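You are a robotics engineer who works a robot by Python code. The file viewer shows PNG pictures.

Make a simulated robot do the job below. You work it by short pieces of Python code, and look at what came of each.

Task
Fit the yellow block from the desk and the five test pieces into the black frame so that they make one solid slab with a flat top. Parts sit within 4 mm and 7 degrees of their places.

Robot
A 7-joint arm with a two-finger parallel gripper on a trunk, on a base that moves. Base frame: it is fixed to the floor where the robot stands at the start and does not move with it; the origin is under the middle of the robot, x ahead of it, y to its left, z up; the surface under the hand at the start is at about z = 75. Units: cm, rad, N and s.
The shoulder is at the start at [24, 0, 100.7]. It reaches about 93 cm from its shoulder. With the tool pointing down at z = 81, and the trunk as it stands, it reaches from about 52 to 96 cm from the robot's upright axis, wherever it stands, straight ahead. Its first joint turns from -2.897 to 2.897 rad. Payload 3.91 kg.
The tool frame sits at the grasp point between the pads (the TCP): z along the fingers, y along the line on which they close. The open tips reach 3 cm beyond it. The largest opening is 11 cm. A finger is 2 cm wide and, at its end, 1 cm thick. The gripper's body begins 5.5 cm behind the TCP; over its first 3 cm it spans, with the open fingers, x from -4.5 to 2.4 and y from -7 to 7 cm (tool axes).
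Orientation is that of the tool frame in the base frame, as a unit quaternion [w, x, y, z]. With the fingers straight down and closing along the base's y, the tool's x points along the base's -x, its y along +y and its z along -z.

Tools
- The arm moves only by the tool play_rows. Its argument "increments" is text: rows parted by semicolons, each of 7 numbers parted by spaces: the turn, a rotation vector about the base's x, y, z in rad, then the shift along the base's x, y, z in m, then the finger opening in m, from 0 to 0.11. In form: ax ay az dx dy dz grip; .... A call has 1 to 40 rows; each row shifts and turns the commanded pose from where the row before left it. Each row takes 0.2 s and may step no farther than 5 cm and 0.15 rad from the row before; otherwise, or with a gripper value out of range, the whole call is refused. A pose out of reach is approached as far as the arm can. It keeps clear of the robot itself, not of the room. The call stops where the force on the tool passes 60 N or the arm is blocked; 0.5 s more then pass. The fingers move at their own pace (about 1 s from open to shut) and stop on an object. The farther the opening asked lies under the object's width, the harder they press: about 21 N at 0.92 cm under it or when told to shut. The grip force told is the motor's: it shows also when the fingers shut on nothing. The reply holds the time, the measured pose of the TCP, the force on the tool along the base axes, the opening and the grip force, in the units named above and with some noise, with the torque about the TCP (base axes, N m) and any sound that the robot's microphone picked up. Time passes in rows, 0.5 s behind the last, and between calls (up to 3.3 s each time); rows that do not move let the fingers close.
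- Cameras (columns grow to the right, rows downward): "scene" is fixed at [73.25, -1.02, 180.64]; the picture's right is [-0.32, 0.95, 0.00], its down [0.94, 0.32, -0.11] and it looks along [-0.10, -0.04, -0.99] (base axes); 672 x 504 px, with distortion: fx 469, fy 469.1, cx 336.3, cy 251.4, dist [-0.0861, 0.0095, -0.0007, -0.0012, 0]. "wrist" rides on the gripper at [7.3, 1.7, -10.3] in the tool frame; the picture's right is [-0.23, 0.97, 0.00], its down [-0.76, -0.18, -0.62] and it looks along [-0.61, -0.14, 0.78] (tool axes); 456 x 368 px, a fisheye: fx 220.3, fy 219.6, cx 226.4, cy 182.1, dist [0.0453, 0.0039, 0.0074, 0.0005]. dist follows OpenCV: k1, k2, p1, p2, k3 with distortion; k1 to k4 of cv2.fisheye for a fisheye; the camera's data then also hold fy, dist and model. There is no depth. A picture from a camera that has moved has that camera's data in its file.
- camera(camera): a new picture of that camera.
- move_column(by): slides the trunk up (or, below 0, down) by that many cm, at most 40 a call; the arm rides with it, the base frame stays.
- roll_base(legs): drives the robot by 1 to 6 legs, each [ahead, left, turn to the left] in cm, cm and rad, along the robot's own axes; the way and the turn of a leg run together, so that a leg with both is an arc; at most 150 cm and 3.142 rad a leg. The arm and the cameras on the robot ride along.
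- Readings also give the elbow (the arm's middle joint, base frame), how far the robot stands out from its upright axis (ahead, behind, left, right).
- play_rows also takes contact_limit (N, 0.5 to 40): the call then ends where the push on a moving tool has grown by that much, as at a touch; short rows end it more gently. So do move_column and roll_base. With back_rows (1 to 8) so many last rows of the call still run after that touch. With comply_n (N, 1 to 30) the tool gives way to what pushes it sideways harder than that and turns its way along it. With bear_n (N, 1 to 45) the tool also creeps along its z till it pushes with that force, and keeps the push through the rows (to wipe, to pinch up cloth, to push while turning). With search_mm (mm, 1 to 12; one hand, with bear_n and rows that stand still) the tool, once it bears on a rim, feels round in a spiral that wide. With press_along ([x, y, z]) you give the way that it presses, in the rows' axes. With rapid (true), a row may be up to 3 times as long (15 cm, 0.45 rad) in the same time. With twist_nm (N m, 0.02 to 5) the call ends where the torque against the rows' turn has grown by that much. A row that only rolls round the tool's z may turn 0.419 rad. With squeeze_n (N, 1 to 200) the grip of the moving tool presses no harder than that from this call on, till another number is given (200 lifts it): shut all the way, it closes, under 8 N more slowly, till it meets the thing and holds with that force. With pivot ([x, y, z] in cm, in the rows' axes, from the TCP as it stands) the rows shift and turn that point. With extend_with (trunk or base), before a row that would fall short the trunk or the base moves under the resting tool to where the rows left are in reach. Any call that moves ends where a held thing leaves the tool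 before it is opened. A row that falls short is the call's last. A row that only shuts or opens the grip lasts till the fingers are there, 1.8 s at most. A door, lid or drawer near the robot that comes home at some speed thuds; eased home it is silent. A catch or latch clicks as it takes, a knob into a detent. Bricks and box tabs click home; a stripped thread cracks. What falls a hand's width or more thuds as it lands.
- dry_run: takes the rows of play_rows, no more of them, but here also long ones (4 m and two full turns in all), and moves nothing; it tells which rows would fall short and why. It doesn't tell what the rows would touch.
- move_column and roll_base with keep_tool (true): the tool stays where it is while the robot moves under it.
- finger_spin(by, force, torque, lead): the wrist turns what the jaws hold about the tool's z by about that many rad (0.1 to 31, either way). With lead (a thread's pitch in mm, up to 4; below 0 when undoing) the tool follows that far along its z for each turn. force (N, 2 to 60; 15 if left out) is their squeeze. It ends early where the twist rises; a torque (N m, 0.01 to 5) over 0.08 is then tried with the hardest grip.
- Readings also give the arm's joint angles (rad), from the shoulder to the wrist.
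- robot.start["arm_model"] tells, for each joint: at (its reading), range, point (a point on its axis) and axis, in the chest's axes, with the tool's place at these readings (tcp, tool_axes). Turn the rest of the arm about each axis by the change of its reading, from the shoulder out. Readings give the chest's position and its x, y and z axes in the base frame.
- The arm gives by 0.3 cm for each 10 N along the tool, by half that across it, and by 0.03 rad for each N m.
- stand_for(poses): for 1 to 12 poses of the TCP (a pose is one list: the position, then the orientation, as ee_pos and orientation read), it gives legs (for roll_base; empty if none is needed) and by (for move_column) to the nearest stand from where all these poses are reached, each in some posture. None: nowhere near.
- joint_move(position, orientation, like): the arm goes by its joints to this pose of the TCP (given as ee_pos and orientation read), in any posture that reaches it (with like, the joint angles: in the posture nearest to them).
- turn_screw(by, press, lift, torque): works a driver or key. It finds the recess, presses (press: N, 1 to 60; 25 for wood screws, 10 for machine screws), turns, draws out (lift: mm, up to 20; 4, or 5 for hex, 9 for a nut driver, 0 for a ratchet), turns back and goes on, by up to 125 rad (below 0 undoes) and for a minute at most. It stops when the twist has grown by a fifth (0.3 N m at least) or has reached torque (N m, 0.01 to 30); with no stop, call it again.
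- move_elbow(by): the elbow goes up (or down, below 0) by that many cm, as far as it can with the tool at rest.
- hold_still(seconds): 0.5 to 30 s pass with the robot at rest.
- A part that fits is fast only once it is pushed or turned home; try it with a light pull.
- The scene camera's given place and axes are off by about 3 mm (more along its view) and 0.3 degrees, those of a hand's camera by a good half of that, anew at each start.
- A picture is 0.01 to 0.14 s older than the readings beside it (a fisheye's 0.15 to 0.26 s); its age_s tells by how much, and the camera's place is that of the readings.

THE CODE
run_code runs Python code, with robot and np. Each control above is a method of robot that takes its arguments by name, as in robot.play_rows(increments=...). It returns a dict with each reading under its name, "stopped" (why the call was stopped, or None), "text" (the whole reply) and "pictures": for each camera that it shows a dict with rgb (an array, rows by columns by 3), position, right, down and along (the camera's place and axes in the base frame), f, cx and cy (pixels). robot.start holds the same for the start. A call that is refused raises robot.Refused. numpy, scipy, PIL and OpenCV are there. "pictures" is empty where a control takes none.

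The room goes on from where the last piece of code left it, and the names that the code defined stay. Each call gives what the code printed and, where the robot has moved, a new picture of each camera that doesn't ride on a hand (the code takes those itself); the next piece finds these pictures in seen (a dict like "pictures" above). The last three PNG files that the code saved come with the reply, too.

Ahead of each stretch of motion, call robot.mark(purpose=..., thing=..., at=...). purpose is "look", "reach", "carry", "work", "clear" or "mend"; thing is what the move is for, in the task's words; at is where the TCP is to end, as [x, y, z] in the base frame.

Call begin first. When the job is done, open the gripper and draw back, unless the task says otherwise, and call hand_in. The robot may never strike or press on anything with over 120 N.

Request:
begin()

```text
The code runs in /workdir/runs/start0.
time_s: 0.0
ee_pos: [55.38, -4.05, 110.28]
orientation: [0.0, 0.001, 1.0, 0.0]
contact_force: [-0.2, 0.3, -0.1]
wrist_torque: [-0.01, 0.0, -0.02]
gripper_width: 10.99
finger_force: 0.0
joint angles: [-1.077, 2.002, 0.918, 2.04, 0.859, 1.88, 1.915]
elbow: [41.57, 26.78, 117.77]
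trunk travel left (down, up): [-52.2, 16.1]
robot x, y, heading: [-0.07, 0.38, -0.001]
stands out: [60.0, 34.0, 34.0, 34.0]
chest position: [13.96, -0.03, 100.54]
chest axes: [[1.0, 0.0, 0.0], [0.0, 1.0, 0.0], [0.0, 0.0, 1.0]]
at 0 s; pictures: scene
```

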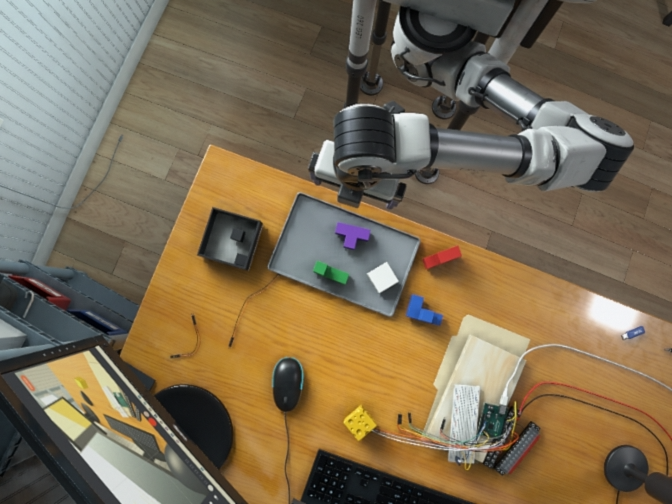

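```python
import cv2
from PIL import Image
print(robot.start.keys())
print(robot.start['arm_model'])
s=robot.camera(camera='scene'); w=robot.camera(camera='wrist')
print(s['text']); 
S0=s['pictures']['scene']; W0=w['pictures']['wrist']
print({k:v for k,v in S0.items() if k!='rgb'}); print({k:v for k,v in W0.items() if k!='rgb'})
def crop(p,box,k,name):
    im=Image.fromarray(p['rgb'] if isinstance(p,dict) else p).crop(box); im=im.resize((im.width*k,im.height*k),Image.BICUBIC); im.save(name)
crop(S0,(180,170,480,350),4,'a.png')
crop(W0,(0,0,456,368),3,'b.png')
crop(S0,(310,380,410,470),8,'c.png')
```

```text
dict_keys(['stopped', 'text', 'time_s', 'ee_pos', 'orientation', 'contact_force', 'wrist_torque', 'gripper_width', 'finger_force', 'joint angles', 'elbow', 'trunk travel left (down, up)', 'robot x, y, heading', 'stands out', 'chest position', 'chest axes', 'pictures', 'arm_model'])
{'at': [-1.07634, 2.00137, 0.91769, 2.04081, 0.85957, 1.8792, 1.9141], 'range': [[-2.86234, 2.86234], [-1.15192, 2.16421], [-2.56563, 2.56563], [0.03491, 2.56563], [-2.86234, 2.86234], [-2.00713, 2.00713], [-3.00197, 3.00197]], 'point': [[10.0, 0.0, 10.0], [10.0, 0.0, 0.0], [14.66, 8.64, 4.51], [27.57, 26.68, 16.97], [33.54, 17.9, 22.66], [41.39, -4.07, 30.08], [41.39, -4.06, 23.08]], 'axis': [[0.0, 0.0, -1.0], [0.8802, -0.4745, 0.0], [0.4312, 0.7999, 0.4174], [0.6921, 0.0035, -0.7218], [0.3207, -0.8973, 0.3032], [0.9416, 0.3366, 0.0002], [0.0001, 0.0003, -1.0]], 'slides': [False, False, False, False, False, False, False], 'tcp': [41.4, -4.06, 9.58], 'tool_axes': [[-1.0, 0.0, -0.0001], [0.0, 1.0, 0.0003], [0.0001, 0.0003, -1.0]]}
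taken
{'position': array([ 73.25,  -1.02, 180.64]), 'right': array([-0.3198,  0.9475,  0.    ]), 'down': array([ 0.9417,  0.3179, -0.1099]), 'along': array([-0.1042, -0.0352, -0.9939]), 'f': 469.0, 'cx': 336.3, 'cy': 251.4, 'fy': 469.1, 'dist': array([-0.0861,  0.0095, -0.0007, -0.0012,  0.    ]), 'model': 'radial', 'age_s': 0.063}
{'position': array([ 48.26,  -2.26, 120.63]), 'right': array([ 2.265e-01,  9.740e-01, -4.000e-04]), 'down': array([ 0.7626, -0.1771,  0.6221]), 'along': array([ 0.6059, -0.1413, -0.7829]), 'f': 220.3, 'cx': 226.4, 'cy': 182.1, 'fy': 219.6, 'dist': array([0.0453, 0.0039, 0.0074, 0.0005]), 'model': 'fisheye', 'age_s': 0.238}
at 0 s; pictures: a.png, b.png, c.png
```

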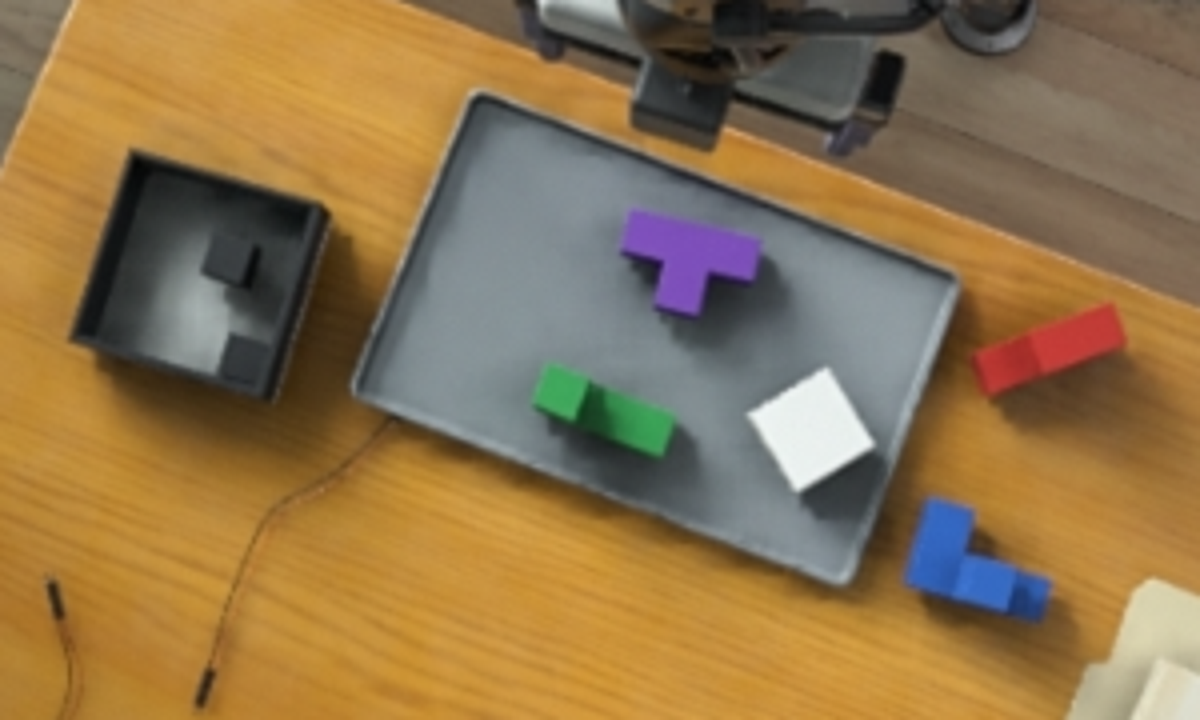

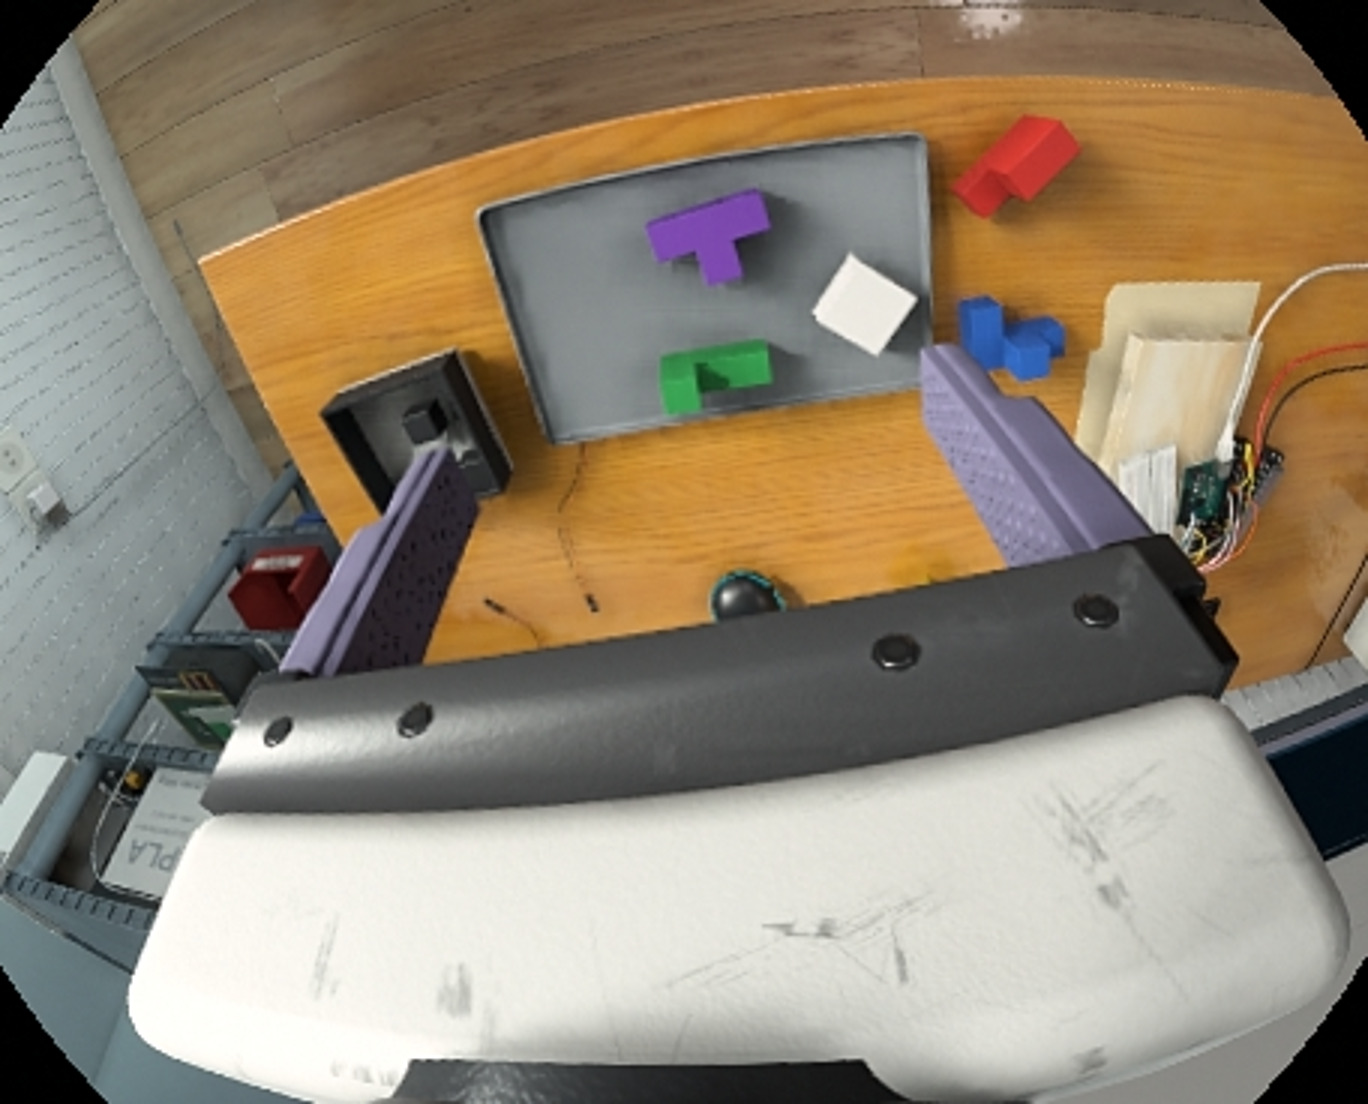

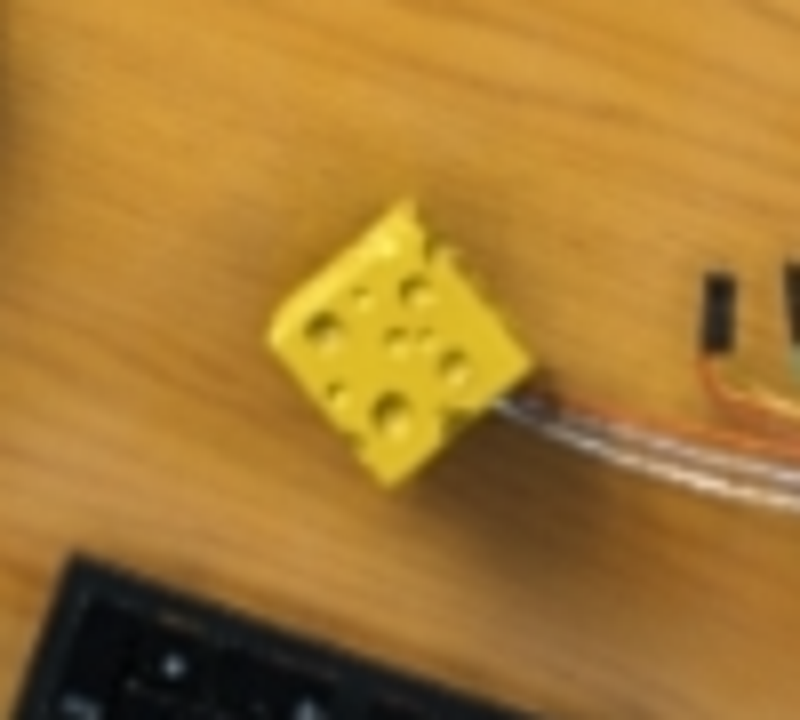

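```python
from scipy.spatial.transform import Rotation as R
def grab(cam,n=8):
    ps=[robot.camera(camera=cam)['pictures'][cam] for _ in range(n)]
    p=dict(ps[-1]); p['rgb']=np.mean([q['rgb'].astype(float) for q in ps],0).round().astype(np.uint8)
    for k in ('position','right','down','along'): p[k]=np.mean([q[k] for q in ps],0)
    return p
def KR(p):
    K=np.array([[p['f'],0,p['cx']],[0,p['fy'],p['cy']],[0,0,1.]])
    M=np.array([p['right'],p['down'],p['along']],float); u,_,vt=np.linalg.svd(M); return K,u@vt
def proj(p,X):
    K,M=KR(p); Xc=(np.atleast_2d(X)-p['position'])@M.T
    if p['model']=='fisheye':
        r=np.hypot(Xc[:,0],Xc[:,1]); th=np.arctan2(r,Xc[:,2]); d=p['dist']
        td=th*(1+d[0]*th**2+d[1]*th**4+d[2]*th**6+d[3]*th**8); s=td/np.maximum(r,1e-9)
        return np.c_[K[0,0]*Xc[:,0]*s+K[0,2],K[1,1]*Xc[:,1]*s+K[1,2]]
    return cv2.projectPoints(Xc.reshape(-1,1,3),np.zeros(3),np.zeros(3),K,np.array(p['dist'],float))[0].reshape(-1,2)
def ray(p,uv):
    K,M=KR(p); uv=np.array(uv,float).reshape(-1,1,2)
    if p['model']=='fisheye': n=cv2.fisheye.undistortPoints(uv,K,np.array(p['dist'],float))
    else: n=cv2.undistortPoints(uv,K,np.array(p['dist'],float))
    n=n.reshape(-1,2); d=np.c_[n,np.ones(len(n))]@M; return d/np.linalg.norm(d,axis=1)[:,None]
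def onz(p,uv,z):
    d=ray(p,uv); t=(z-p['position'][2])/d[:,2]; return p['position']+d*t[:,None]
def tri(obs):
    A=np.zeros((3,3)); b=np.zeros(3)
    for p,uv in obs:
        d=ray(p,uv)[0]; P=np.eye(3)-np.outer(d,d); A+=P; b+=P@p['position']
    X=np.linalg.solve(A,b); return X,[np.round(proj(p,X)[0]-uv,1) for p,uv in obs]
np.set_printoptions(precision=2,suppress=True,linewidth=150)
S0=grab('scene',8); W0=grab('wrist',8)
print(robot.camera(camera='scene').keys())
def crop(p,box,k,name=None,gam=1.0):
    a=p['rgb'] if isinstance(p,dict) else p
    if gam!=1: a=(255*(a/255.)**gam).astype(np.uint8)
    im=Image.fromarray(a).crop(box); im=im.resize((im.width*k,im.height*k),Image.BICUBIC)
    if name: im.save(name)
    return im
crop(S0,(190,198,280,278),12,'a.png',0.6)
crop(S0,(360,235,470,335),10,'b.png',0.8)
crop(W0,(260,30,370,140),10,'c.png',0.8)
```

```text
dict_keys(['stopped', 'text', 'taken', 'pictures'])
at 0 s; pictures: a.png, b.png, c.png
```

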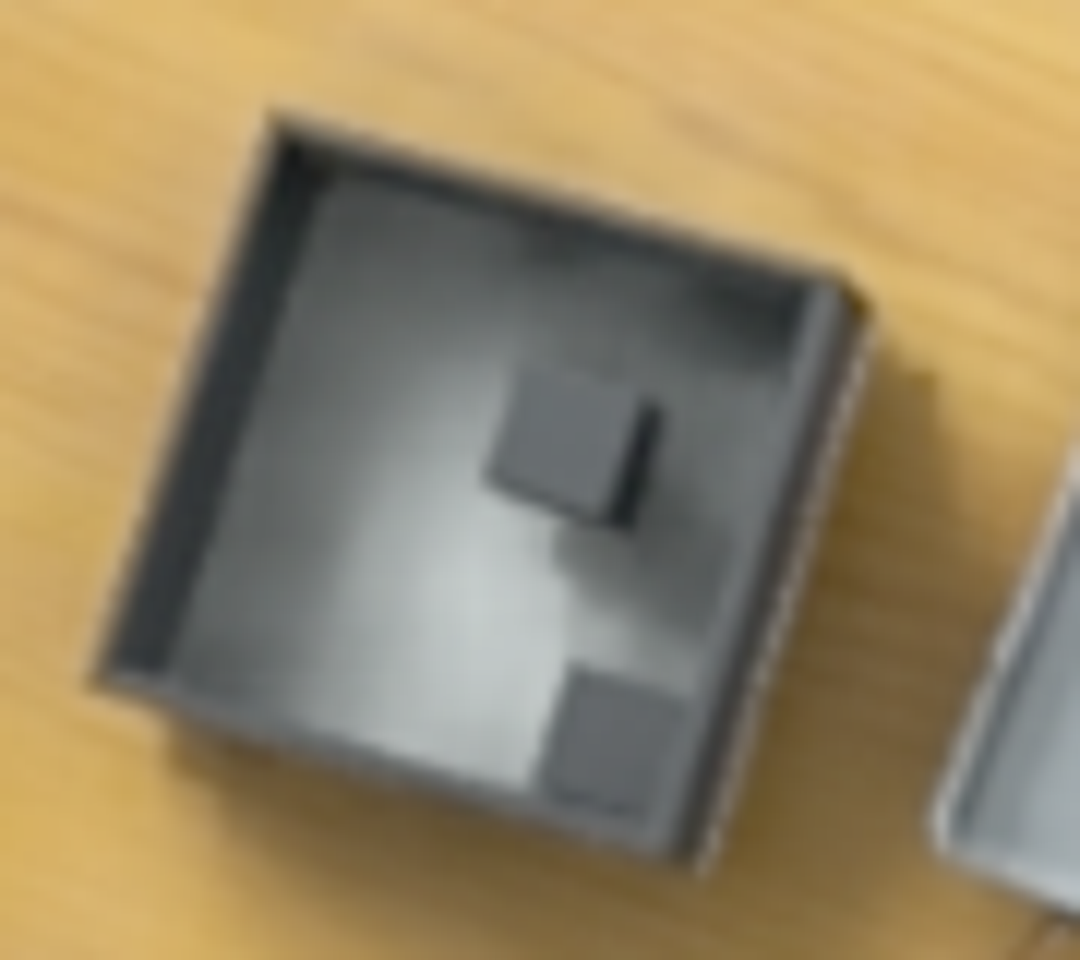

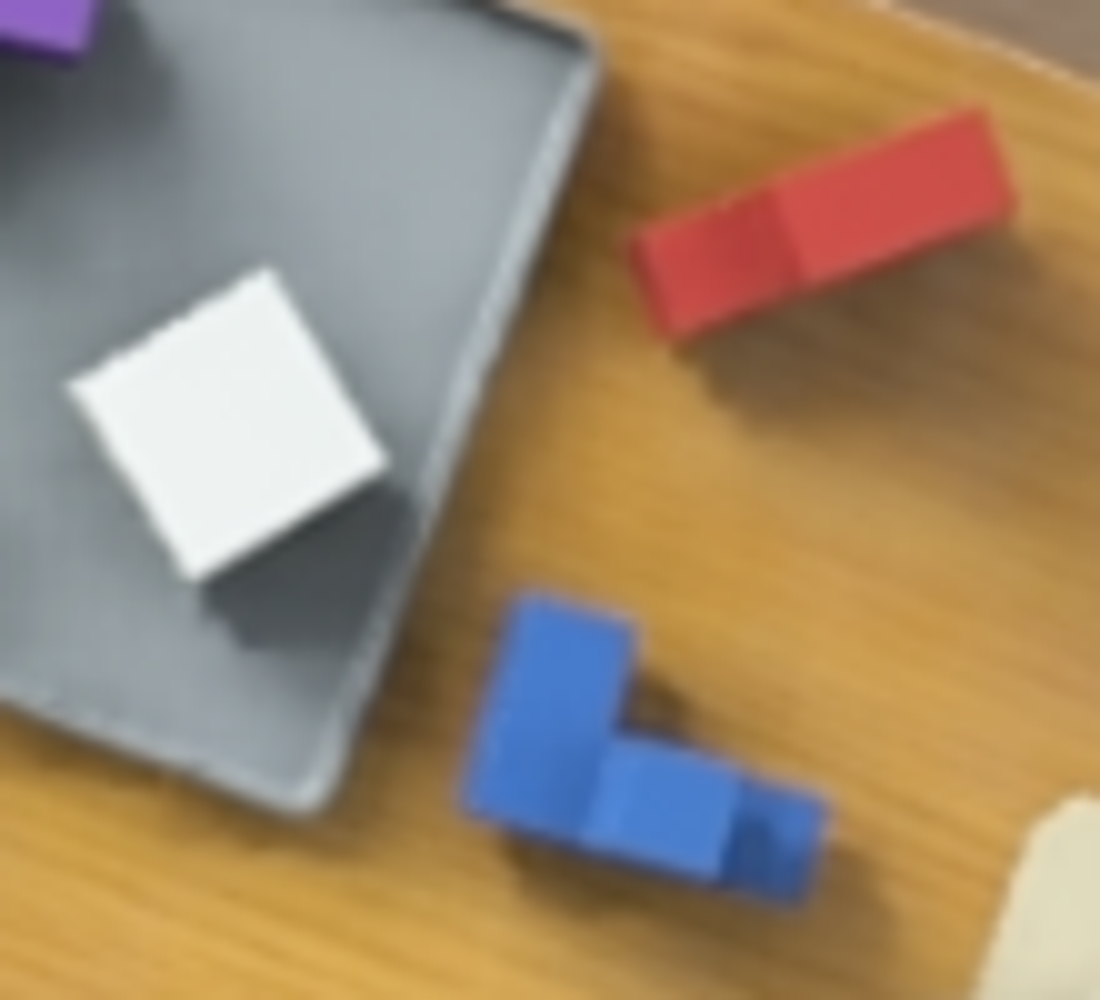

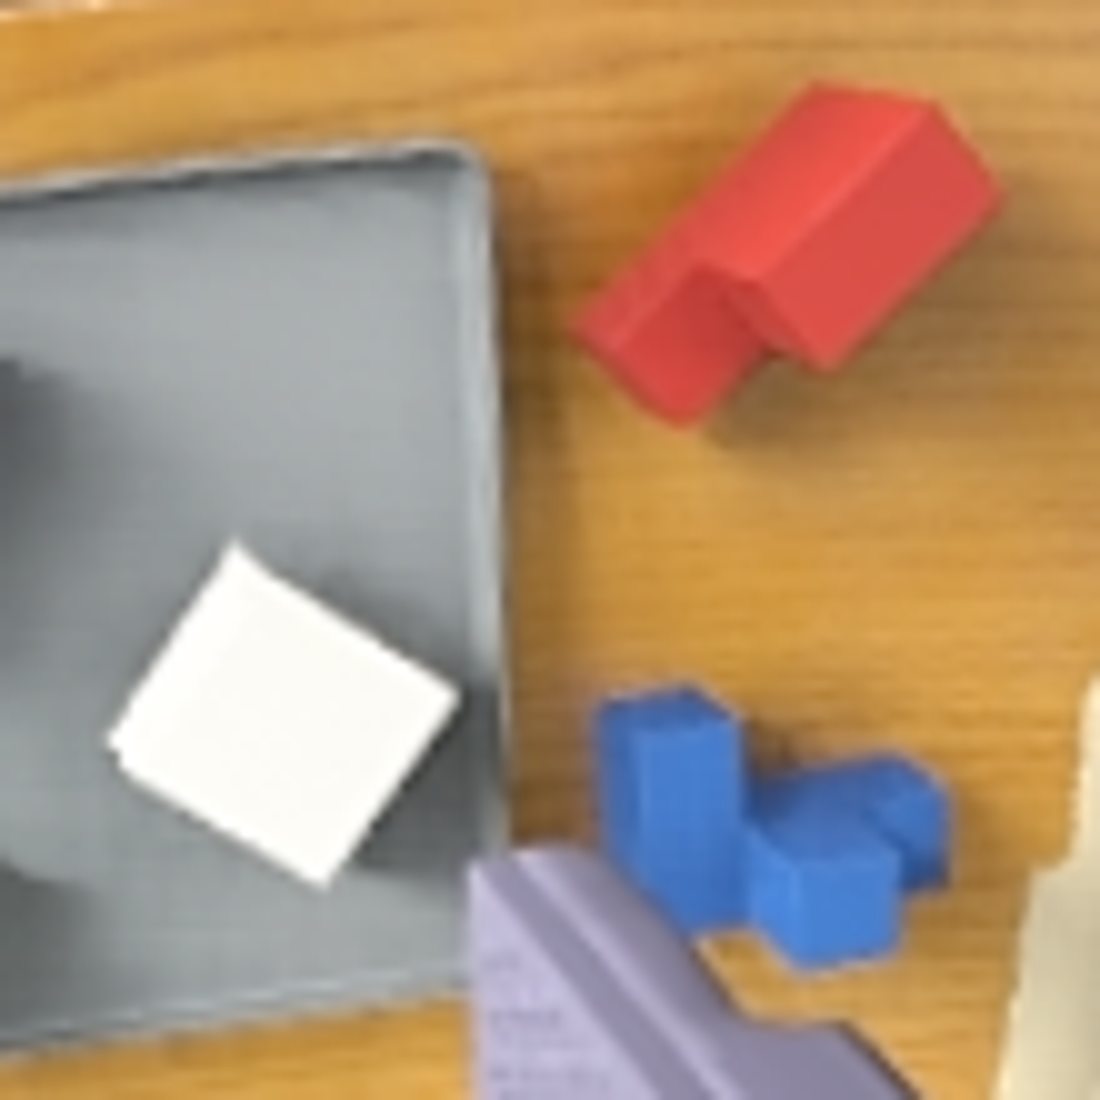

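```python
crop(S0,(300,210,380,295),12,'a.png',0.8)
crop(W0,(205,55,275,145),12,'b.png',0.8)
crop(W0,(100,105,180,185),12,'c.png',0.55)
```

```text
at 0 s; pictures: a.png, b.png, c.png
```

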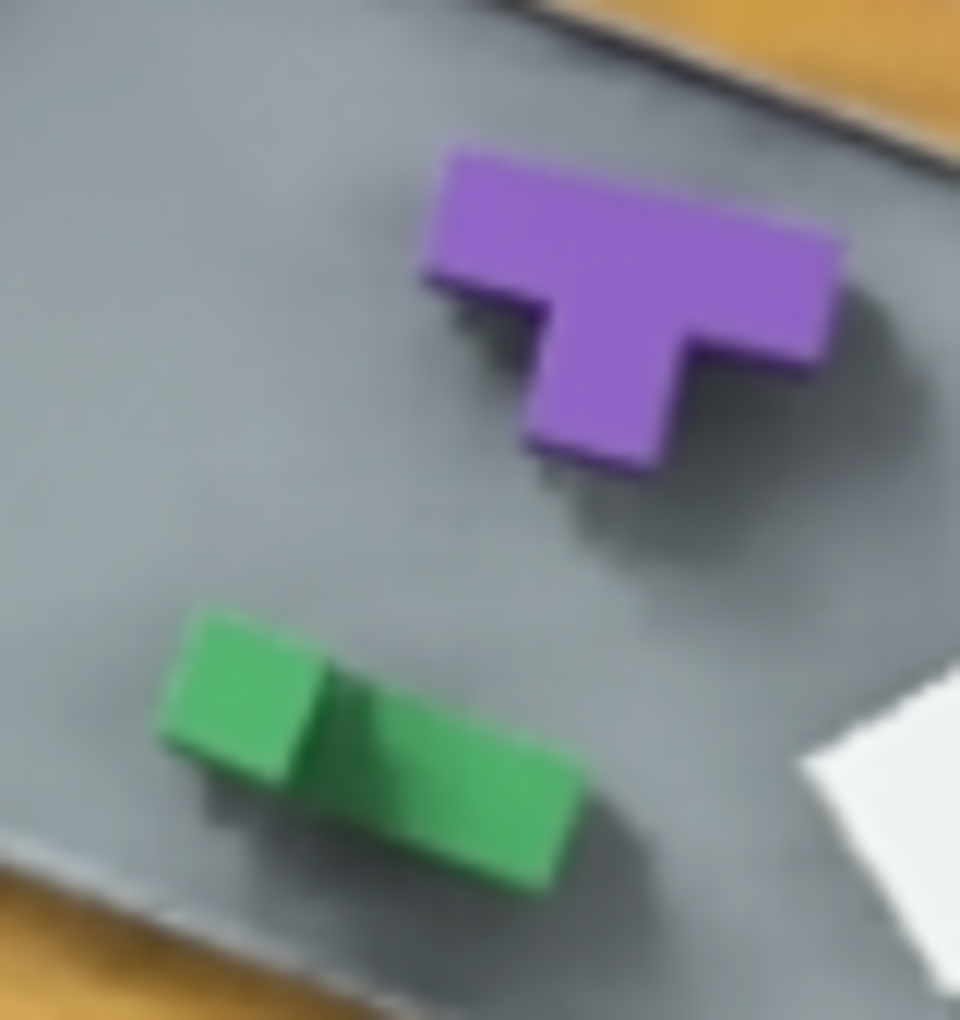

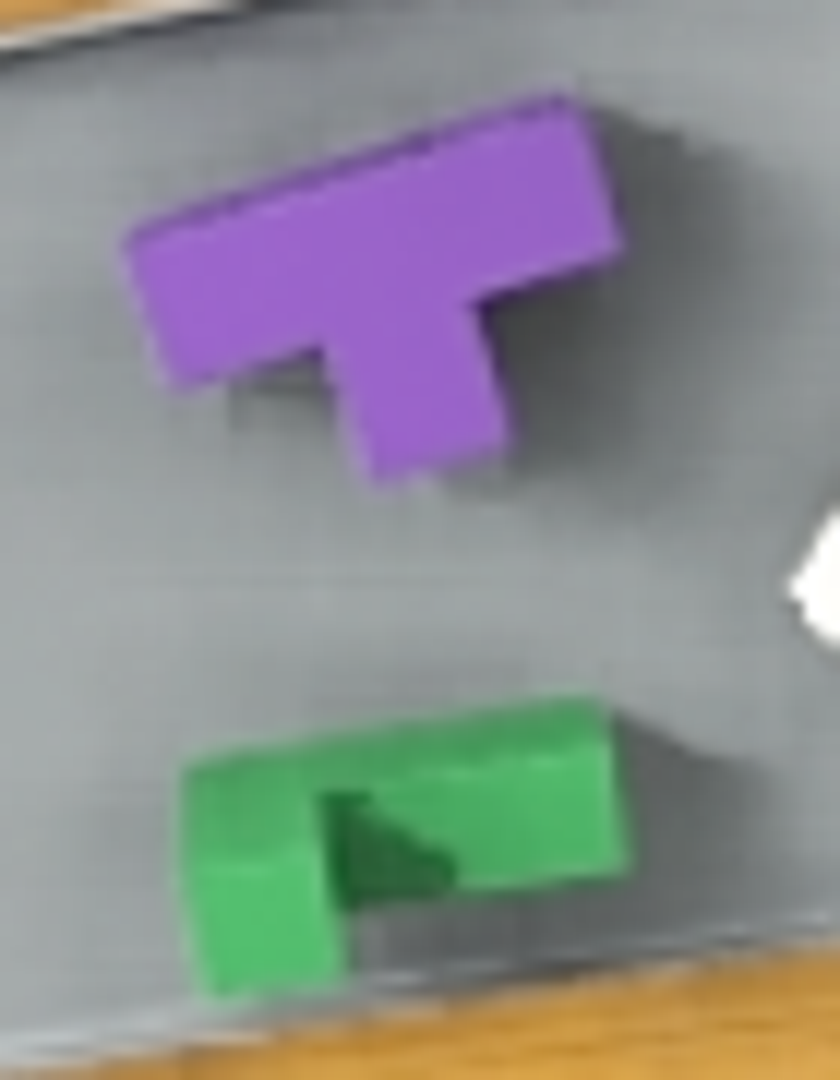

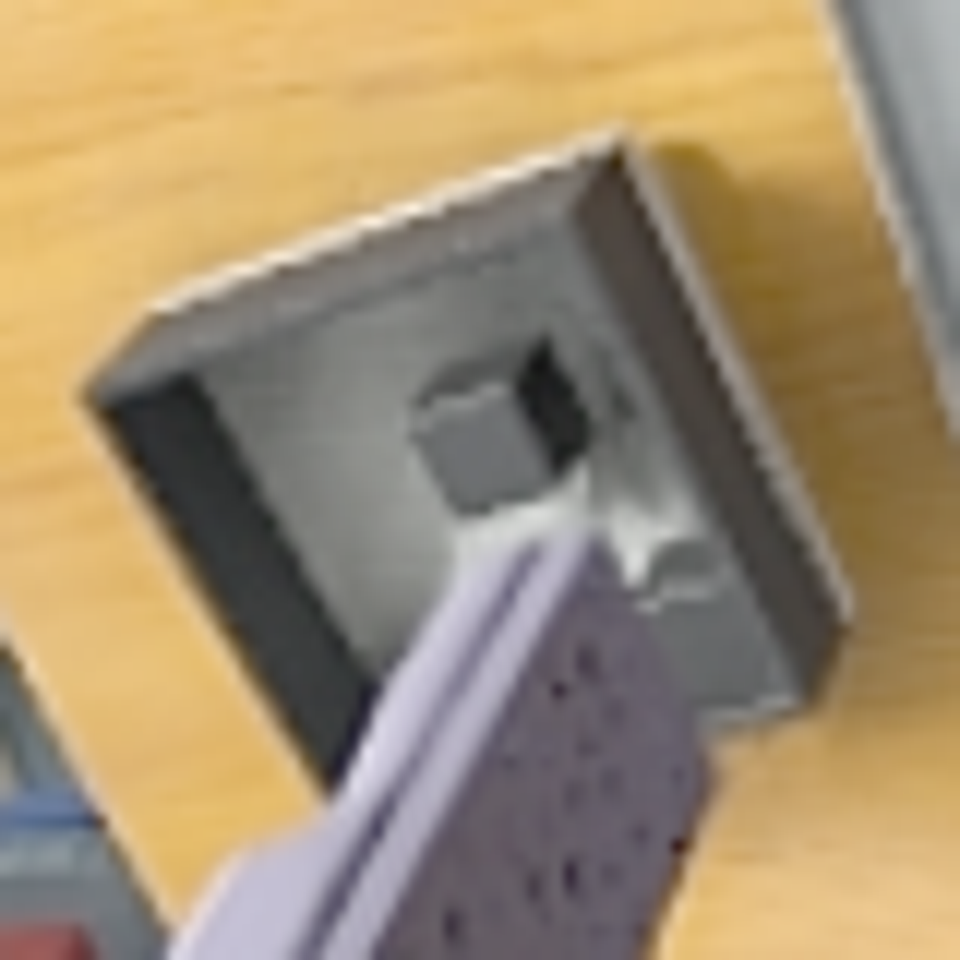

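```python
def px(box,k,u,v): return np.array([box[0]+u/k-0.5, box[1]+v/k-0.5])
sa=lambda u,v:px((300,210),12,u,v); wa=lambda u,v:px((205,55),12,u,v)
sb=lambda u,v:px((360,235),10,u,v); wb=lambda u,v:px((260,30),10,u,v)
sf=lambda u,v:px((190,198),12,u,v); wf=lambda u,v:px((100,105),12,u,v)
P={'pur':[(sa(452,143),wa(122,255)),(sa(848,237),wa(580,112)),(sa(822,362),wa(627,255)),(sa(425,265),wa(172,395)),(sa(527,430),wa(372,490)),(sa(660,460),wa(517,450))],
'gre':[(sa(207,603),wa(183,878)),(sa(331,655),wa(325,858)),(sa(283,783),wa(348,980)),(sa(157,733),wa(205,1003)),(sa(592,770),wa(612,745)),(sa(545,893),wa(632,870))],
'whi':[(sb(270,265),wb(245,560)),(sb(390,462),wb(460,693)),(sb(192,585),wb(325,888)),(sb(68,385),wb(120,765))],
'red':[(sb(985,103),wb(935,103)),(sb(1020,212),wb(1005,192)),(sb(808,285),wb(828,375)),(sb(772,180),wb(752,280)),(sb(675,340),wb(685,430)),(sb(640,235),wb(600,350))],
'blu':[(sb(525,590),wb(635,725)),(sb(637,620),wb(742,715)),(sb(630,735),wb(785,860)),(sb(742,770),wb(897,848)),(sb(715,880),wb(903,950)),(sb(605,850),wb(800,972))],
'fra':[(sf(272,112),wf(80,395)),(sf(842,272),wf(570,205)),(sf(678,862),wf(808,710)),(sf(520,365),wf(412,420)),(sf(642,395),wf(508,383)),(sf(606,513),wf(556,480)),(sf(486,478),wf(460,520)),(sf(875,315),wf(625,130)),(sf(708,872),wf(855,610))]}
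for k,l in P.items():
    print(k)
    for a,b in l: print('  ',*tri([(S0,a),(W0,b)]))
```

```text
pur
   [55.97 -6.52 77.13] [array([0.6, 0.3]), array([-0.7,  0.1])]
   [55.27  1.04 77.29] [array([0.7, 0.1]), array([-0.7,  0.3])]
   [57.67  1.32 77.47] [array([0.7, 0.1]), array([-0.8,  0.3])]
   [58.36 -6.26 77.52] [array([0.5, 0.2]), array([-0.6,  0.1])]
   [60.67 -3.47 77.6 ] [array([0.6, 0.2]), array([-0.7,  0.2])]
   [60.43 -0.99 77.84] [array([0.5, 0.1]), array([-0.6,  0.2])]
gre
   [65.79 -7.85 80.06] [array([0.6, 0.3]), array([-0.7,  0.1])]
   [65.95 -5.46 80.11] [array([0.5, 0.2]), array([-0.6,  0.1])]
   [68.39 -5.57 79.86] [array([0.4, 0.2]), array([-0.5,  0.1])]
   [68.27 -8.02 79.86] [array([0.3, 0.1]), array([-0.3,  0. ])]
   [66.2  -0.34 77.18] [array([0.6, 0.1]), array([-0.6,  0.2])]
   [68.62 -0.42 77.25] [array([0.7, 0.2]), array([-0.7,  0.2])]
whi
   [60.8   6.63 76.6 ] [array([0.2, 0. ]), array([-0.2,  0.1])]
   [64.14 10.55 77.37] [array([ 0.7, -0.1]), array([-0.7,  0.3])]
   [68.1   7.29 77.2 ] [array([0.9, 0. ]), array([-0.8,  0.3])]
   [64.75  3.34 76.6 ] [array([0.8, 0.1]), array([-0.8,  0.3])]
red
   [52.76 20.15 80.03] [array([ 0.6, -0.3]), array([-0.5,  0.5])]
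   [54.64 21.75 79.64] [array([ 1. , -0.6]), array([-0.9,  0.9])]
   [57.79 17.69 79.99] [array([ 0.7, -0.3]), array([-0.7,  0.5])]
   [55.85 16.27 79.85] [array([ 0.6, -0.2]), array([-0.6,  0.5])]
   [59.4  15.89 76.86] [array([ 1.1, -0.3]), array([-1. ,  0.7])]
   [57.49 14.32 76.79] [array([ 0.5, -0.1]), array([-0.4,  0.3])]
blu
   [65.73 14.49 76.74] [array([ 1.5, -0.2]), array([-1.3,  0.7])]
   [65.64 16.89 77.18] [array([ 1.1, -0.2]), array([-0.9,  0.6])]
   [68.23 17.11 79.14] [array([ 0.8, -0.1]), array([-0.7,  0.4])]
   [68.17 19.6  79.47] [array([ 0.9, -0.2]), array([-0.8,  0.5])]
   [70.58 19.77 79.61] [array([ 1.1, -0.2]), array([-0.9,  0.5])]
   [70.74 17.31 79.57] [array([ 1. , -0.2]), array([-0.8,  0.4])]
fra
   [ 61.91 -34.12  78.1 ] [array([0.1, 0.1]), array([-0.1, -0. ])]
   [ 61.36 -22.98  77.67] [array([0.4, 0.5]), array([-0.6, -0.1])]
   [ 72.56 -22.26  78.14] [array([-0.3, -0.3]), array([0.4, 0. ])]
   [ 64.85 -28.31  76.9 ] [array([0.3, 0.4]), array([-0.4, -0.1])]
   [ 64.64 -25.94  77.01] [array([0.2, 0.2]), array([-0.3, -0. ])]
   [ 66.91 -25.89  76.93] [array([0.1, 0.1]), array([-0.1, -0. ])]
   [ 67.06 -28.13  77.2 ] [array([0.2, 0.3]), array([-0.3, -0. ])]
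   [ 61.44 -23.01  73.84] [array([0.1, 0.1]), array([-0.1, -0. ])]
   [ 72.6  -22.29  74.29] [array([0.2, 0.2]), array([-0.2, -0. ])]
at 0 s; pictures: none, as the robot has not moved
```

```python
sc=lambda u,v:px((310,380),8,u,v)
for z in (77,79.5): print(z,onz(S0,[sc(410,228),sc(537,368),sc(388,492),sc(268,345)],z))
print(onz(S0,[sc(410,197),sc(268,320)],74.5))
# shapes in base axes (i along x, j along y)
shapes={'yellow':[(i,j,k) for i in(0,1) for j in(0,1) for k in(0,1)],
'red':[(0,0,0),(0,1,0),(0,2,0),(0,1,1),(0,2,1)],
'green':[(0,0,0),(0,1,0),(0,2,0),(0,0,1)],
'blue':[(0,0,0),(0,1,0),(0,2,0),(-1,0,0),(0,1,1)],
'purple':[(0,0,0),(0,1,0),(0,2,0),(1,1,0)],
'white':[(0,0,0),(0,1,0),(1,0,0),(1,1,0)]}
free={(i,j,k) for i in range(4) for j in range(4) for k in range(2)}-{(1,2,0),(3,3,0)}
def places(n):
    out={}
    c=np.array(shapes[n])
    for r in range(4):
        for di in range(-3,7):
            for dj in range(-3,7):
                for dk in (0,1):
                    s=frozenset(map(tuple,(c+[di,dj,dk]).tolist()))
                    if s<=free and s not in out: out[s]=(r,di,dj,dk)
        c=np.c_[-c[:,1],c[:,0],c[:,2]]
    return out
PL={n:places(n) for n in shapes}; names=list(shapes); sols=[]
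def rec(i,fr,cur):
    if i==len(names): sols.append(dict(cur)); return
    for s,v in PL[names[i]].items():
        if s<=fr: cur[names[i]]=(s,v); rec(i+1,fr-s,cur)
rec(0,frozenset(free),{})
for so in sols:
    print({n:v[1] for n,v in so.items()})
    for i in range(4):
        print('   '.join(''.join(next((n[0].upper() for n in so if (i,j,k) in so[n][0]),'#') for j in range(4)) for k in (0,1)))
```

```text
77 [[93.03 11.26 77.  ]
 [95.5  15.72 77.  ]
 [99.91 12.95 77.  ]
 [97.21  8.61 77.  ]]
79.5 [[92.55 10.96 79.5 ]
 [94.96 15.31 79.5 ]
 [99.27 12.61 79.5 ]
 [96.64  8.38 79.5 ]]
[[92.7  11.28 74.5 ]
 [97.14  8.63 74.5 ]]
{'yellow': (0, 1, 0, 0), 'red': (2, 3, 2, 0), 'green': (0, 0, 0, 0), 'blue': (1, 2, 3, 0), 'purple': (0, 0, 1, 1), 'white': (0, 2, 2, 1)}
GGGB   GPPP
YY#B   YYPB
YYBB   YYWW
RRR#   RRWW
at 0 s; pictures: none, as the robot has not moved
```

```python
from scipy.optimize import least_squares
from scipy.ndimage import map_coordinates, gaussian_filter1d
from PIL import ImageDraw
import itertools, copy
ps=[robot.camera(camera='wrist')['pictures']['wrist'] for _ in range(3)]
print([p['position'] for p in ps], np.std(ps[0]['rgb'].astype(float)-ps[1]['rgb']))
# local origin (in cells) of each piece
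org={'yellow':(1,1,0),'red':(.5,2,0),'green':(.5,.5,0),'blue':(.5,1.5,0),'purple':(1,1.5,0),'white':(1,1,0)}
def vox_edges(cells,ts=(.2,.4,.6,.8)):
    S=set(cells); out=[]
    for a in range(3):
        b,c=[x for x in range(3) if x!=a]
        for ia,ib,ic in itertools.product(range(-2,5),repeat=3):
            f=[]
            for db,dc in itertools.product((-1,0),repeat=2):
                v=[0,0,0]; v[a]=ia; v[b]=ib+db; v[c]=ic+dc; f.append((tuple(v) in S,2*db+1,2*dc+1))
            n=sum(x[0] for x in f)
            if n not in(1,3): continue
            q=[x for x in f if x[0]==(n==1)][0]; sg=1 if n==1 else -1
            for t in ts:
                p=np.zeros(3); o=np.zeros(3); d=np.zeros(3); p[a]=ia+t;p[b]=ib;p[c]=ic;o[b]=sg*q[1];o[c]=sg*q[2];d[a]=1
                out.append(np.r_[p,o,d,n])
    return np.array(out)
VE={n:vox_edges(shapes[n]) for n in shapes}
VE={n:e[e[:,9]==1] for n,e in VE.items()}
def box_edges(lo,hi,n=4,which='all'):
    lo=np.array(lo,float);hi=np.array(hi,float);P=[];D=[]
    for a in range(3):
        b,c=[x for x in range(3) if x!=a]
        m=n if a<2 else 4
        for sb_,sc_ in itertools.product((0,1),repeat=2):
            t=(np.arange(m)+1)/(m+1); p=np.zeros((m,3)); p[:,a]=lo[a]+t*(hi[a]-lo[a]); p[:,b]=(lo,hi)[sb_][b]; p[:,c]=(lo,hi)[sc_][c]
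            P.append(p); D.append(np.tile(np.eye(3)[a],(m,1)))
    return np.vstack(P),np.vstack(D)
def geom(n,T):
    c=T['c'][0]; g=T['g'][0]; h=T['h'][0]
    if n=='frame':
        wi,wo,H,fl,pw,ph,pc=T['fdim']
        B=[([-wo,-wo,0],[wo,wo,fl]),([-wo,-wo,0],[-wi,wo,H]),([wi,-wo,0],[wo,wo,H]),([-wo,-wo,0],[wo,-wi,H]),([-wo,wi,0],[wo,wo,H])]
        E=[box_edges([-wo,-wo,fl],[wo,wo,H],14),box_edges([-wi,-wi,fl],[wi,wi,H],14)]
        for i,j in((1,2),(3,3)):
            x,y=(i-1.5)*pc,(j-1.5)*pc; b=([x-pw,y-pw,fl],[x+pw,y+pw,ph]); B.append(b); E.append(box_edges(*b))
        return np.vstack([e[0] for e in E]),np.vstack([e[1] for e in E]),B
    if n=='yellow':
        a,b,hh=T['ydim']; bx=([-a/2,-b/2,0],[a/2,b/2,hh]); P,D=box_edges(*bx,8); return P,D,[bx]
    e=VE[n]; sc3=np.array([c,c,h]); P=(e[:,:3]-org[n])*sc3+e[:,3:6]*[g,g,0]
    B=[]; S=set(shapes[n])
    for v in shapes[n]:
        lo=(np.array(v)-org[n])*sc3; hi=lo+sc3
        for a in (0,1):
            u=list(v);u[a]-=1
            if tuple(u) not in S: lo[a]+=g
            u[a]+=2
            if tuple(u) not in S: hi[a]-=g
        B.append((lo,hi))
    return P,e[:,6:9],B
def q2R(q): return R.from_quat([q[1],q[2],q[3],q[0]]).as_matrix()
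Rz=lambda a:R.from_rotvec([0,0,a]).as_matrix()
R0=np.diag([-1.,1,-1])
Rt0=q2R(robot.start['orientation']); CAMR=KR(W0)[1]@Rt0; CAMP=Rt0.T@(W0['position']-np.array(robot.start['ee_pos']))
print(CAMR,CAMP)
print(robot.start['ee_pos'],robot.start['orientation'])
```

```text
[array([ 48.26,  -2.26, 120.63]), array([ 48.26,  -2.26, 120.63]), array([ 48.26,  -2.26, 120.63])] 1.3906428252617093
[[-0.22  0.97  0.  ]
 [-0.76 -0.18 -0.62]
 [-0.61 -0.14  0.78]] [  7.12   1.78 -10.35]
[55.38, -4.05, 110.28] [0.0, 0.001, 1.0, 0.0]
at 0 s; pictures: none, as the robot has not moved
```

```python
T={'c':np.array([2.5]),'g':np.array([0.02]),'h':np.array([2.5]),'fdim':np.array([5.2,5.6,3.8,0.3,1.17,2.75,2.5]),'ydim':np.array([4.9,4.9,4.9]),
'zd':np.array([74.5]),'zt':np.array([0.3]),'cs':np.zeros(6),'cw':np.zeros(6),
'frame0':np.array([67.35,-28.2,0.058]),'green0':np.array([67.1,-6.7,-0.05]),'purple0':np.array([58.03,-2.48,0.092]),'white0':np.array([64.45,6.95,-0.70]),
'red0':np.array([55.25,18.95,0.675]),'blue0':np.array([69.4,18.45,0.035]),'yellow0':np.array([95.85,11.8,-0.555])}
PRI={'cs':np.array([.3,.3,.5,.005,.005,.005]),'cw':np.array([.18,.18,.25,.003,.003,.003]),'g':np.array([.05]),'h':np.array([.1]),'c':np.array([.2]),'zt':np.array([.2]),'zd':np.array([1.]),'fdim':np.array([.3,.3,.5,.2,.1,.2,.05]),'ydim':np.array([.2,.2,.15])}
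T0=copy.deepcopy(T)
allo={n:n+'0' for n in list(shapes)+['frame']}
def camc(v,T):
    p=dict(v['pic']); e=T['cw' if p['model']=='fisheye' else 'cs']; M=KR(p)[1]
    p['position']=p['position']+e[:3]@M; M=R.from_rotvec(e[3:]).as_matrix()@M
    if v.get('key'):
        d=T[v['key']]; p['position']=p['position']+d[:3]; M=M@R.from_rotvec(d[3:]).as_matrix().T
    p['right'],p['down'],p['along']=M; return p
def pose(key,T):
    t=T[key]
    if len(t)==3:
        z=T['zd'][0]+(T['zt'][0] if key in('green0','purple0','white0') else 0); return np.array([t[0],t[1],z]),Rz(t[2])
    if len(t)==4: return np.array([t[0],t[1],t[3]]),Rz(t[2])
    return np.array([t[0],t[1],t[3]]),R.from_rotvec([t[4],t[5],0]).as_matrix()@Rz(t[2])
def gripmask(p):
    a=p['rgb'].astype(float); m=np.zeros(a.shape[:2],np.uint8)
    if p['model']!='fisheye': return m>0
    hsv=cv2.cvtColor(p['rgb'],cv2.COLOR_RGB2HSV)
    f=((hsv[...,0]>118)&(hsv[...,0]<165)&(hsv[...,1]>25)&(hsv[...,1]<105)).astype(np.uint8)
    f=cv2.morphologyEx(f,cv2.MORPH_CLOSE,np.ones((3,3)));f=cv2.morphologyEx(f,cv2.MORPH_OPEN,np.ones((5,5)))
    cv2.fillPoly(f,[np.array([[84,226],[140,222],[250,204],[385,177],[415,215],[456,368],[30,368]])],1)
    return cv2.dilate(f,np.ones((7,7)))>0
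def samples(v,T):
    p=camc(v,T); G={n:geom(n,T) for n in v['objs']}; PO={n:pose(k,T) for n,k in v['objs'].items()}; out={}
    if 'mask' not in v: v['mask']=gripmask(v['pic'])
    for n in v['objs']:
        t,M=PO[n]; X=G[n][0]@M.T+t; D=G[n][1]@M.T; vis=np.ones(len(X),bool)
        for m in v['objs']:
            t2,M2=PO[m]; o=(X-t2)@M2; d=(p['position']-X)@M2; d/=np.linalg.norm(d,axis=1)[:,None]; d[np.abs(d)<1e-9]=1e-9
            for lo,hi in G[m][2]:
                a=(np.array(lo)+.002-o)/d;b=(np.array(hi)-.002-o)/d; tn=np.minimum(a,b).max(1); tf=np.maximum(a,b).min(1)
                vis&=~((tf>tn)&(tf>0.03))
        uv=proj(p,X); tg=proj(p,X+.05*D)-uv; L=np.linalg.norm(tg,axis=1); tg/=L[:,None]
        H,W=v['mask'].shape; vis&=(uv[:,0]>5)&(uv[:,0]<W-6)&(uv[:,1]>5)&(uv[:,1]<H-6)&(L/.05*2.5>5)
        if p['model']=='fisheye': vis&=np.hypot(uv[:,0]-228,uv[:,1]-184)<255
        idx=np.where(vis)[0]; idx=idx[~v['mask'][uv[idx,1].round().astype(int),uv[idx,0].round().astype(int)]]
        out[n]=(idx,uv[idx],tg[idx],X[idx],D[idx])
    return out
def measure(v,T,rng=2.5,thr=5):
    sm=samples(v,T); im=v['pic']['rgb'].astype(np.float32); ycc=cv2.cvtColor(im/255,cv2.COLOR_RGB2YCrCb)*255; out={}
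    AU=np.vstack([s[1] for s in sm.values()]);AT=np.vstack([s[2] for s in sm.values()])
    ss=np.arange(-rng-1,rng+1.01,.125)
    for n,(idx,uv,tg,X,D) in sm.items():
        if not len(idx) or n in v.get('skip',()): continue
        nr=np.c_[-tg[:,1],tg[:,0]]
        Q=uv[:,None,None,:]+ss[None,:,None,None]*nr[:,None,None,:]+np.array([-1,0,1.])[None,None,:,None]*tg[:,None,None,:]
        pr=np.stack([map_coordinates(ycc[...,c],[Q[...,1],Q[...,0]],order=3).mean(2) for c in range(3)],-1)
        gr=np.linalg.norm(gaussian_filter1d(pr,3,axis=1,order=1,mode='nearest')*8*[1,1.3,1.3],axis=2)
        keep=[];off=[];wt=[]
        for i in range(len(idx)):
            d=AU-uv[i]; dn=np.abs(d@nr[i]); dt=np.abs(d@tg[i]); par=np.abs(AT@tg[i])>.95
            if (par&(dt<4)&(dn>.35)&(dn<2.2)).any(): continue
            g=gr[i]; pk=[k for k in range(8,len(ss)-8) if g[k]>=g[k-1] and g[k]>g[k+1] and g[k]>thr]
            if not pk: continue
            k=max(pk,key=lambda k:g[k]*np.exp(-.5*(ss[k]/rng)**2))
            if g[k]<.5*g.max(): continue
            keep.append(i); off.append(ss[k]+.125*.5*(g[k-1]-g[k+1])/(g[k-1]-2*g[k]+g[k+1])); wt.append(min(1,g[k]/20))
        if keep: out[n]=(idx[keep],uv[keep]+np.array(off)[:,None]*nr[keep],nr[keep],np.array(wt))
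    return out
def fit(views,free,rngs=(2.5,1.5,1.2),verbose=True):
    for rng in rngs:
        MS=[measure(v,T,rng) for v in views]
        def unpack(x):
            U=dict(T);i=0
            for k in free: U[k]=x[i:i+len(T[k])]; i+=len(T[k])
            return U
        def res(x,det=False):
            U=unpack(x); r=[]; G={}; dd={}
            for v,ms in zip(views,MS):
                p=camc(v,U)
                for n,(idx,uv,nr,w) in ms.items():
                    if n not in G: G[n]=geom(n,U)[0]
                    t,M=pose(v['objs'][n],U); e=((proj(p,G[n][idx]@M.T+t)-uv)*nr).sum(1); r.append(e*w/.35); dd[(v['name'],n)]=(len(e),round(float(np.median(np.abs(e))),2))
            if det: return dd
            return np.concatenate(r)
        def full(x):
            U=unpack(x); r=res(x); r=np.sign(r)*np.sqrt(np.log1p(r**2))*.7
            return np.concatenate([r]+[(U[k]-T0[k])/PRI[k] if k in PRI else (U[k]-T[k])/2 for k in free])
        x0=np.concatenate([T[k] for k in free]); so=least_squares(full,x0,x_scale='jac',max_nfev=15); T.update({k:np.array(v) for k,v in unpack(so.x).items()})
    sd=unpack(np.sqrt(np.diag(np.linalg.inv(so.jac.T@so.jac))))
    if verbose:
        for k in free: print(k,np.array2string(T[k],precision=3),'+-',np.array2string(sd[k],precision=3))
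        print(res(so.x,True))
def show(v,box,k,name,gam=.7):
    im=crop(v['pic'],box,k,None,gam); d=ImageDraw.Draw(im)
    for n,s in samples(v,T).items():
        for u in (s[1]+.5-box[:2])*k: d.ellipse([u[0]-1.5,u[1]-1.5,u[0]+1.5,u[1]+1.5],fill=(0,255,255) if n!='frame' else (255,0,0))
    im.save(name)
V=[dict(name='S0',pic=S0,objs=dict(allo)),dict(name='W0',pic=W0,objs=dict(allo),skip=('yellow',))]
GL=['c','g','h','fdim','ydim','zd','zt','cs','cw']
import time;t0=time.time()
fit(V,GL+list(allo.values())); print(time.time()-t0)
show(V[0],(190,195,470,335),5,'a.png'); show(V[1],(100,30,370,180),5,'b.png')
```

```text
c [2.553] +- [0.022]
g [0.053] +- [0.014]
h [2.491] +- [0.04]
fdim [5.177 5.571 3.8   0.474 1.214 2.771 2.534] +- [0.064 0.049 0.5   0.133 0.021 0.131 0.031]
ydim [4.976 4.675 4.786] +- [0.111 0.069 0.141]
zd [74.758] +- [0.411]
zt [0.363] +- [0.089]
cs [ 0.131  0.034 -0.055 -0.001 -0.002 -0.001] +- [0.25  0.257 0.416 0.003 0.003 0.003]
cw [-0.047  0.002  0.038  0.    -0.002 -0.001] +- [0.165 0.172 0.22  0.003 0.002 0.002]
yellow0 [95.704 12.226 -0.554] +- [0.376 0.244 0.019]
red0 [55.202 19.208  0.663] +- [0.216 0.249 0.008]
green0 [66.988 -6.571 -0.038] +- [0.234 0.199 0.009]
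blue0 [69.385 18.591  0.046] +- [0.246 0.249 0.007]
purple0 [58.039 -2.303  0.093] +- [0.214 0.196 0.009]
white0 [64.383  7.112 -0.706] +- [0.227 0.21  0.013]
frame0 [ 67.095 -27.915   0.043] +- [0.245 0.271 0.005]
{('S0', 'yellow'): (32, 0.2), ('S0', 'red'): (52, 0.13), ('S0', 'green'): (24, 0.09), ('S0', 'blue'): (37, 0.12), ('S0', 'purple'): (28, 0.07), ('S0', 'white'): (24, 0.21), ('S0', 'frame'): (52, 0.05), ('W0', 'red'): (67, 0.14), ('W0', 'green'): (45, 0.15), ('W0', 'blue'): (67, 0.13), ('W0', 'purple'): (28, 0.1), ('W0', 'white'): (25, 0.13), ('W0', 'frame'): (87, 0.12)}
5.3841798305511475
at 0 s; pictures: a.png, b.png
```

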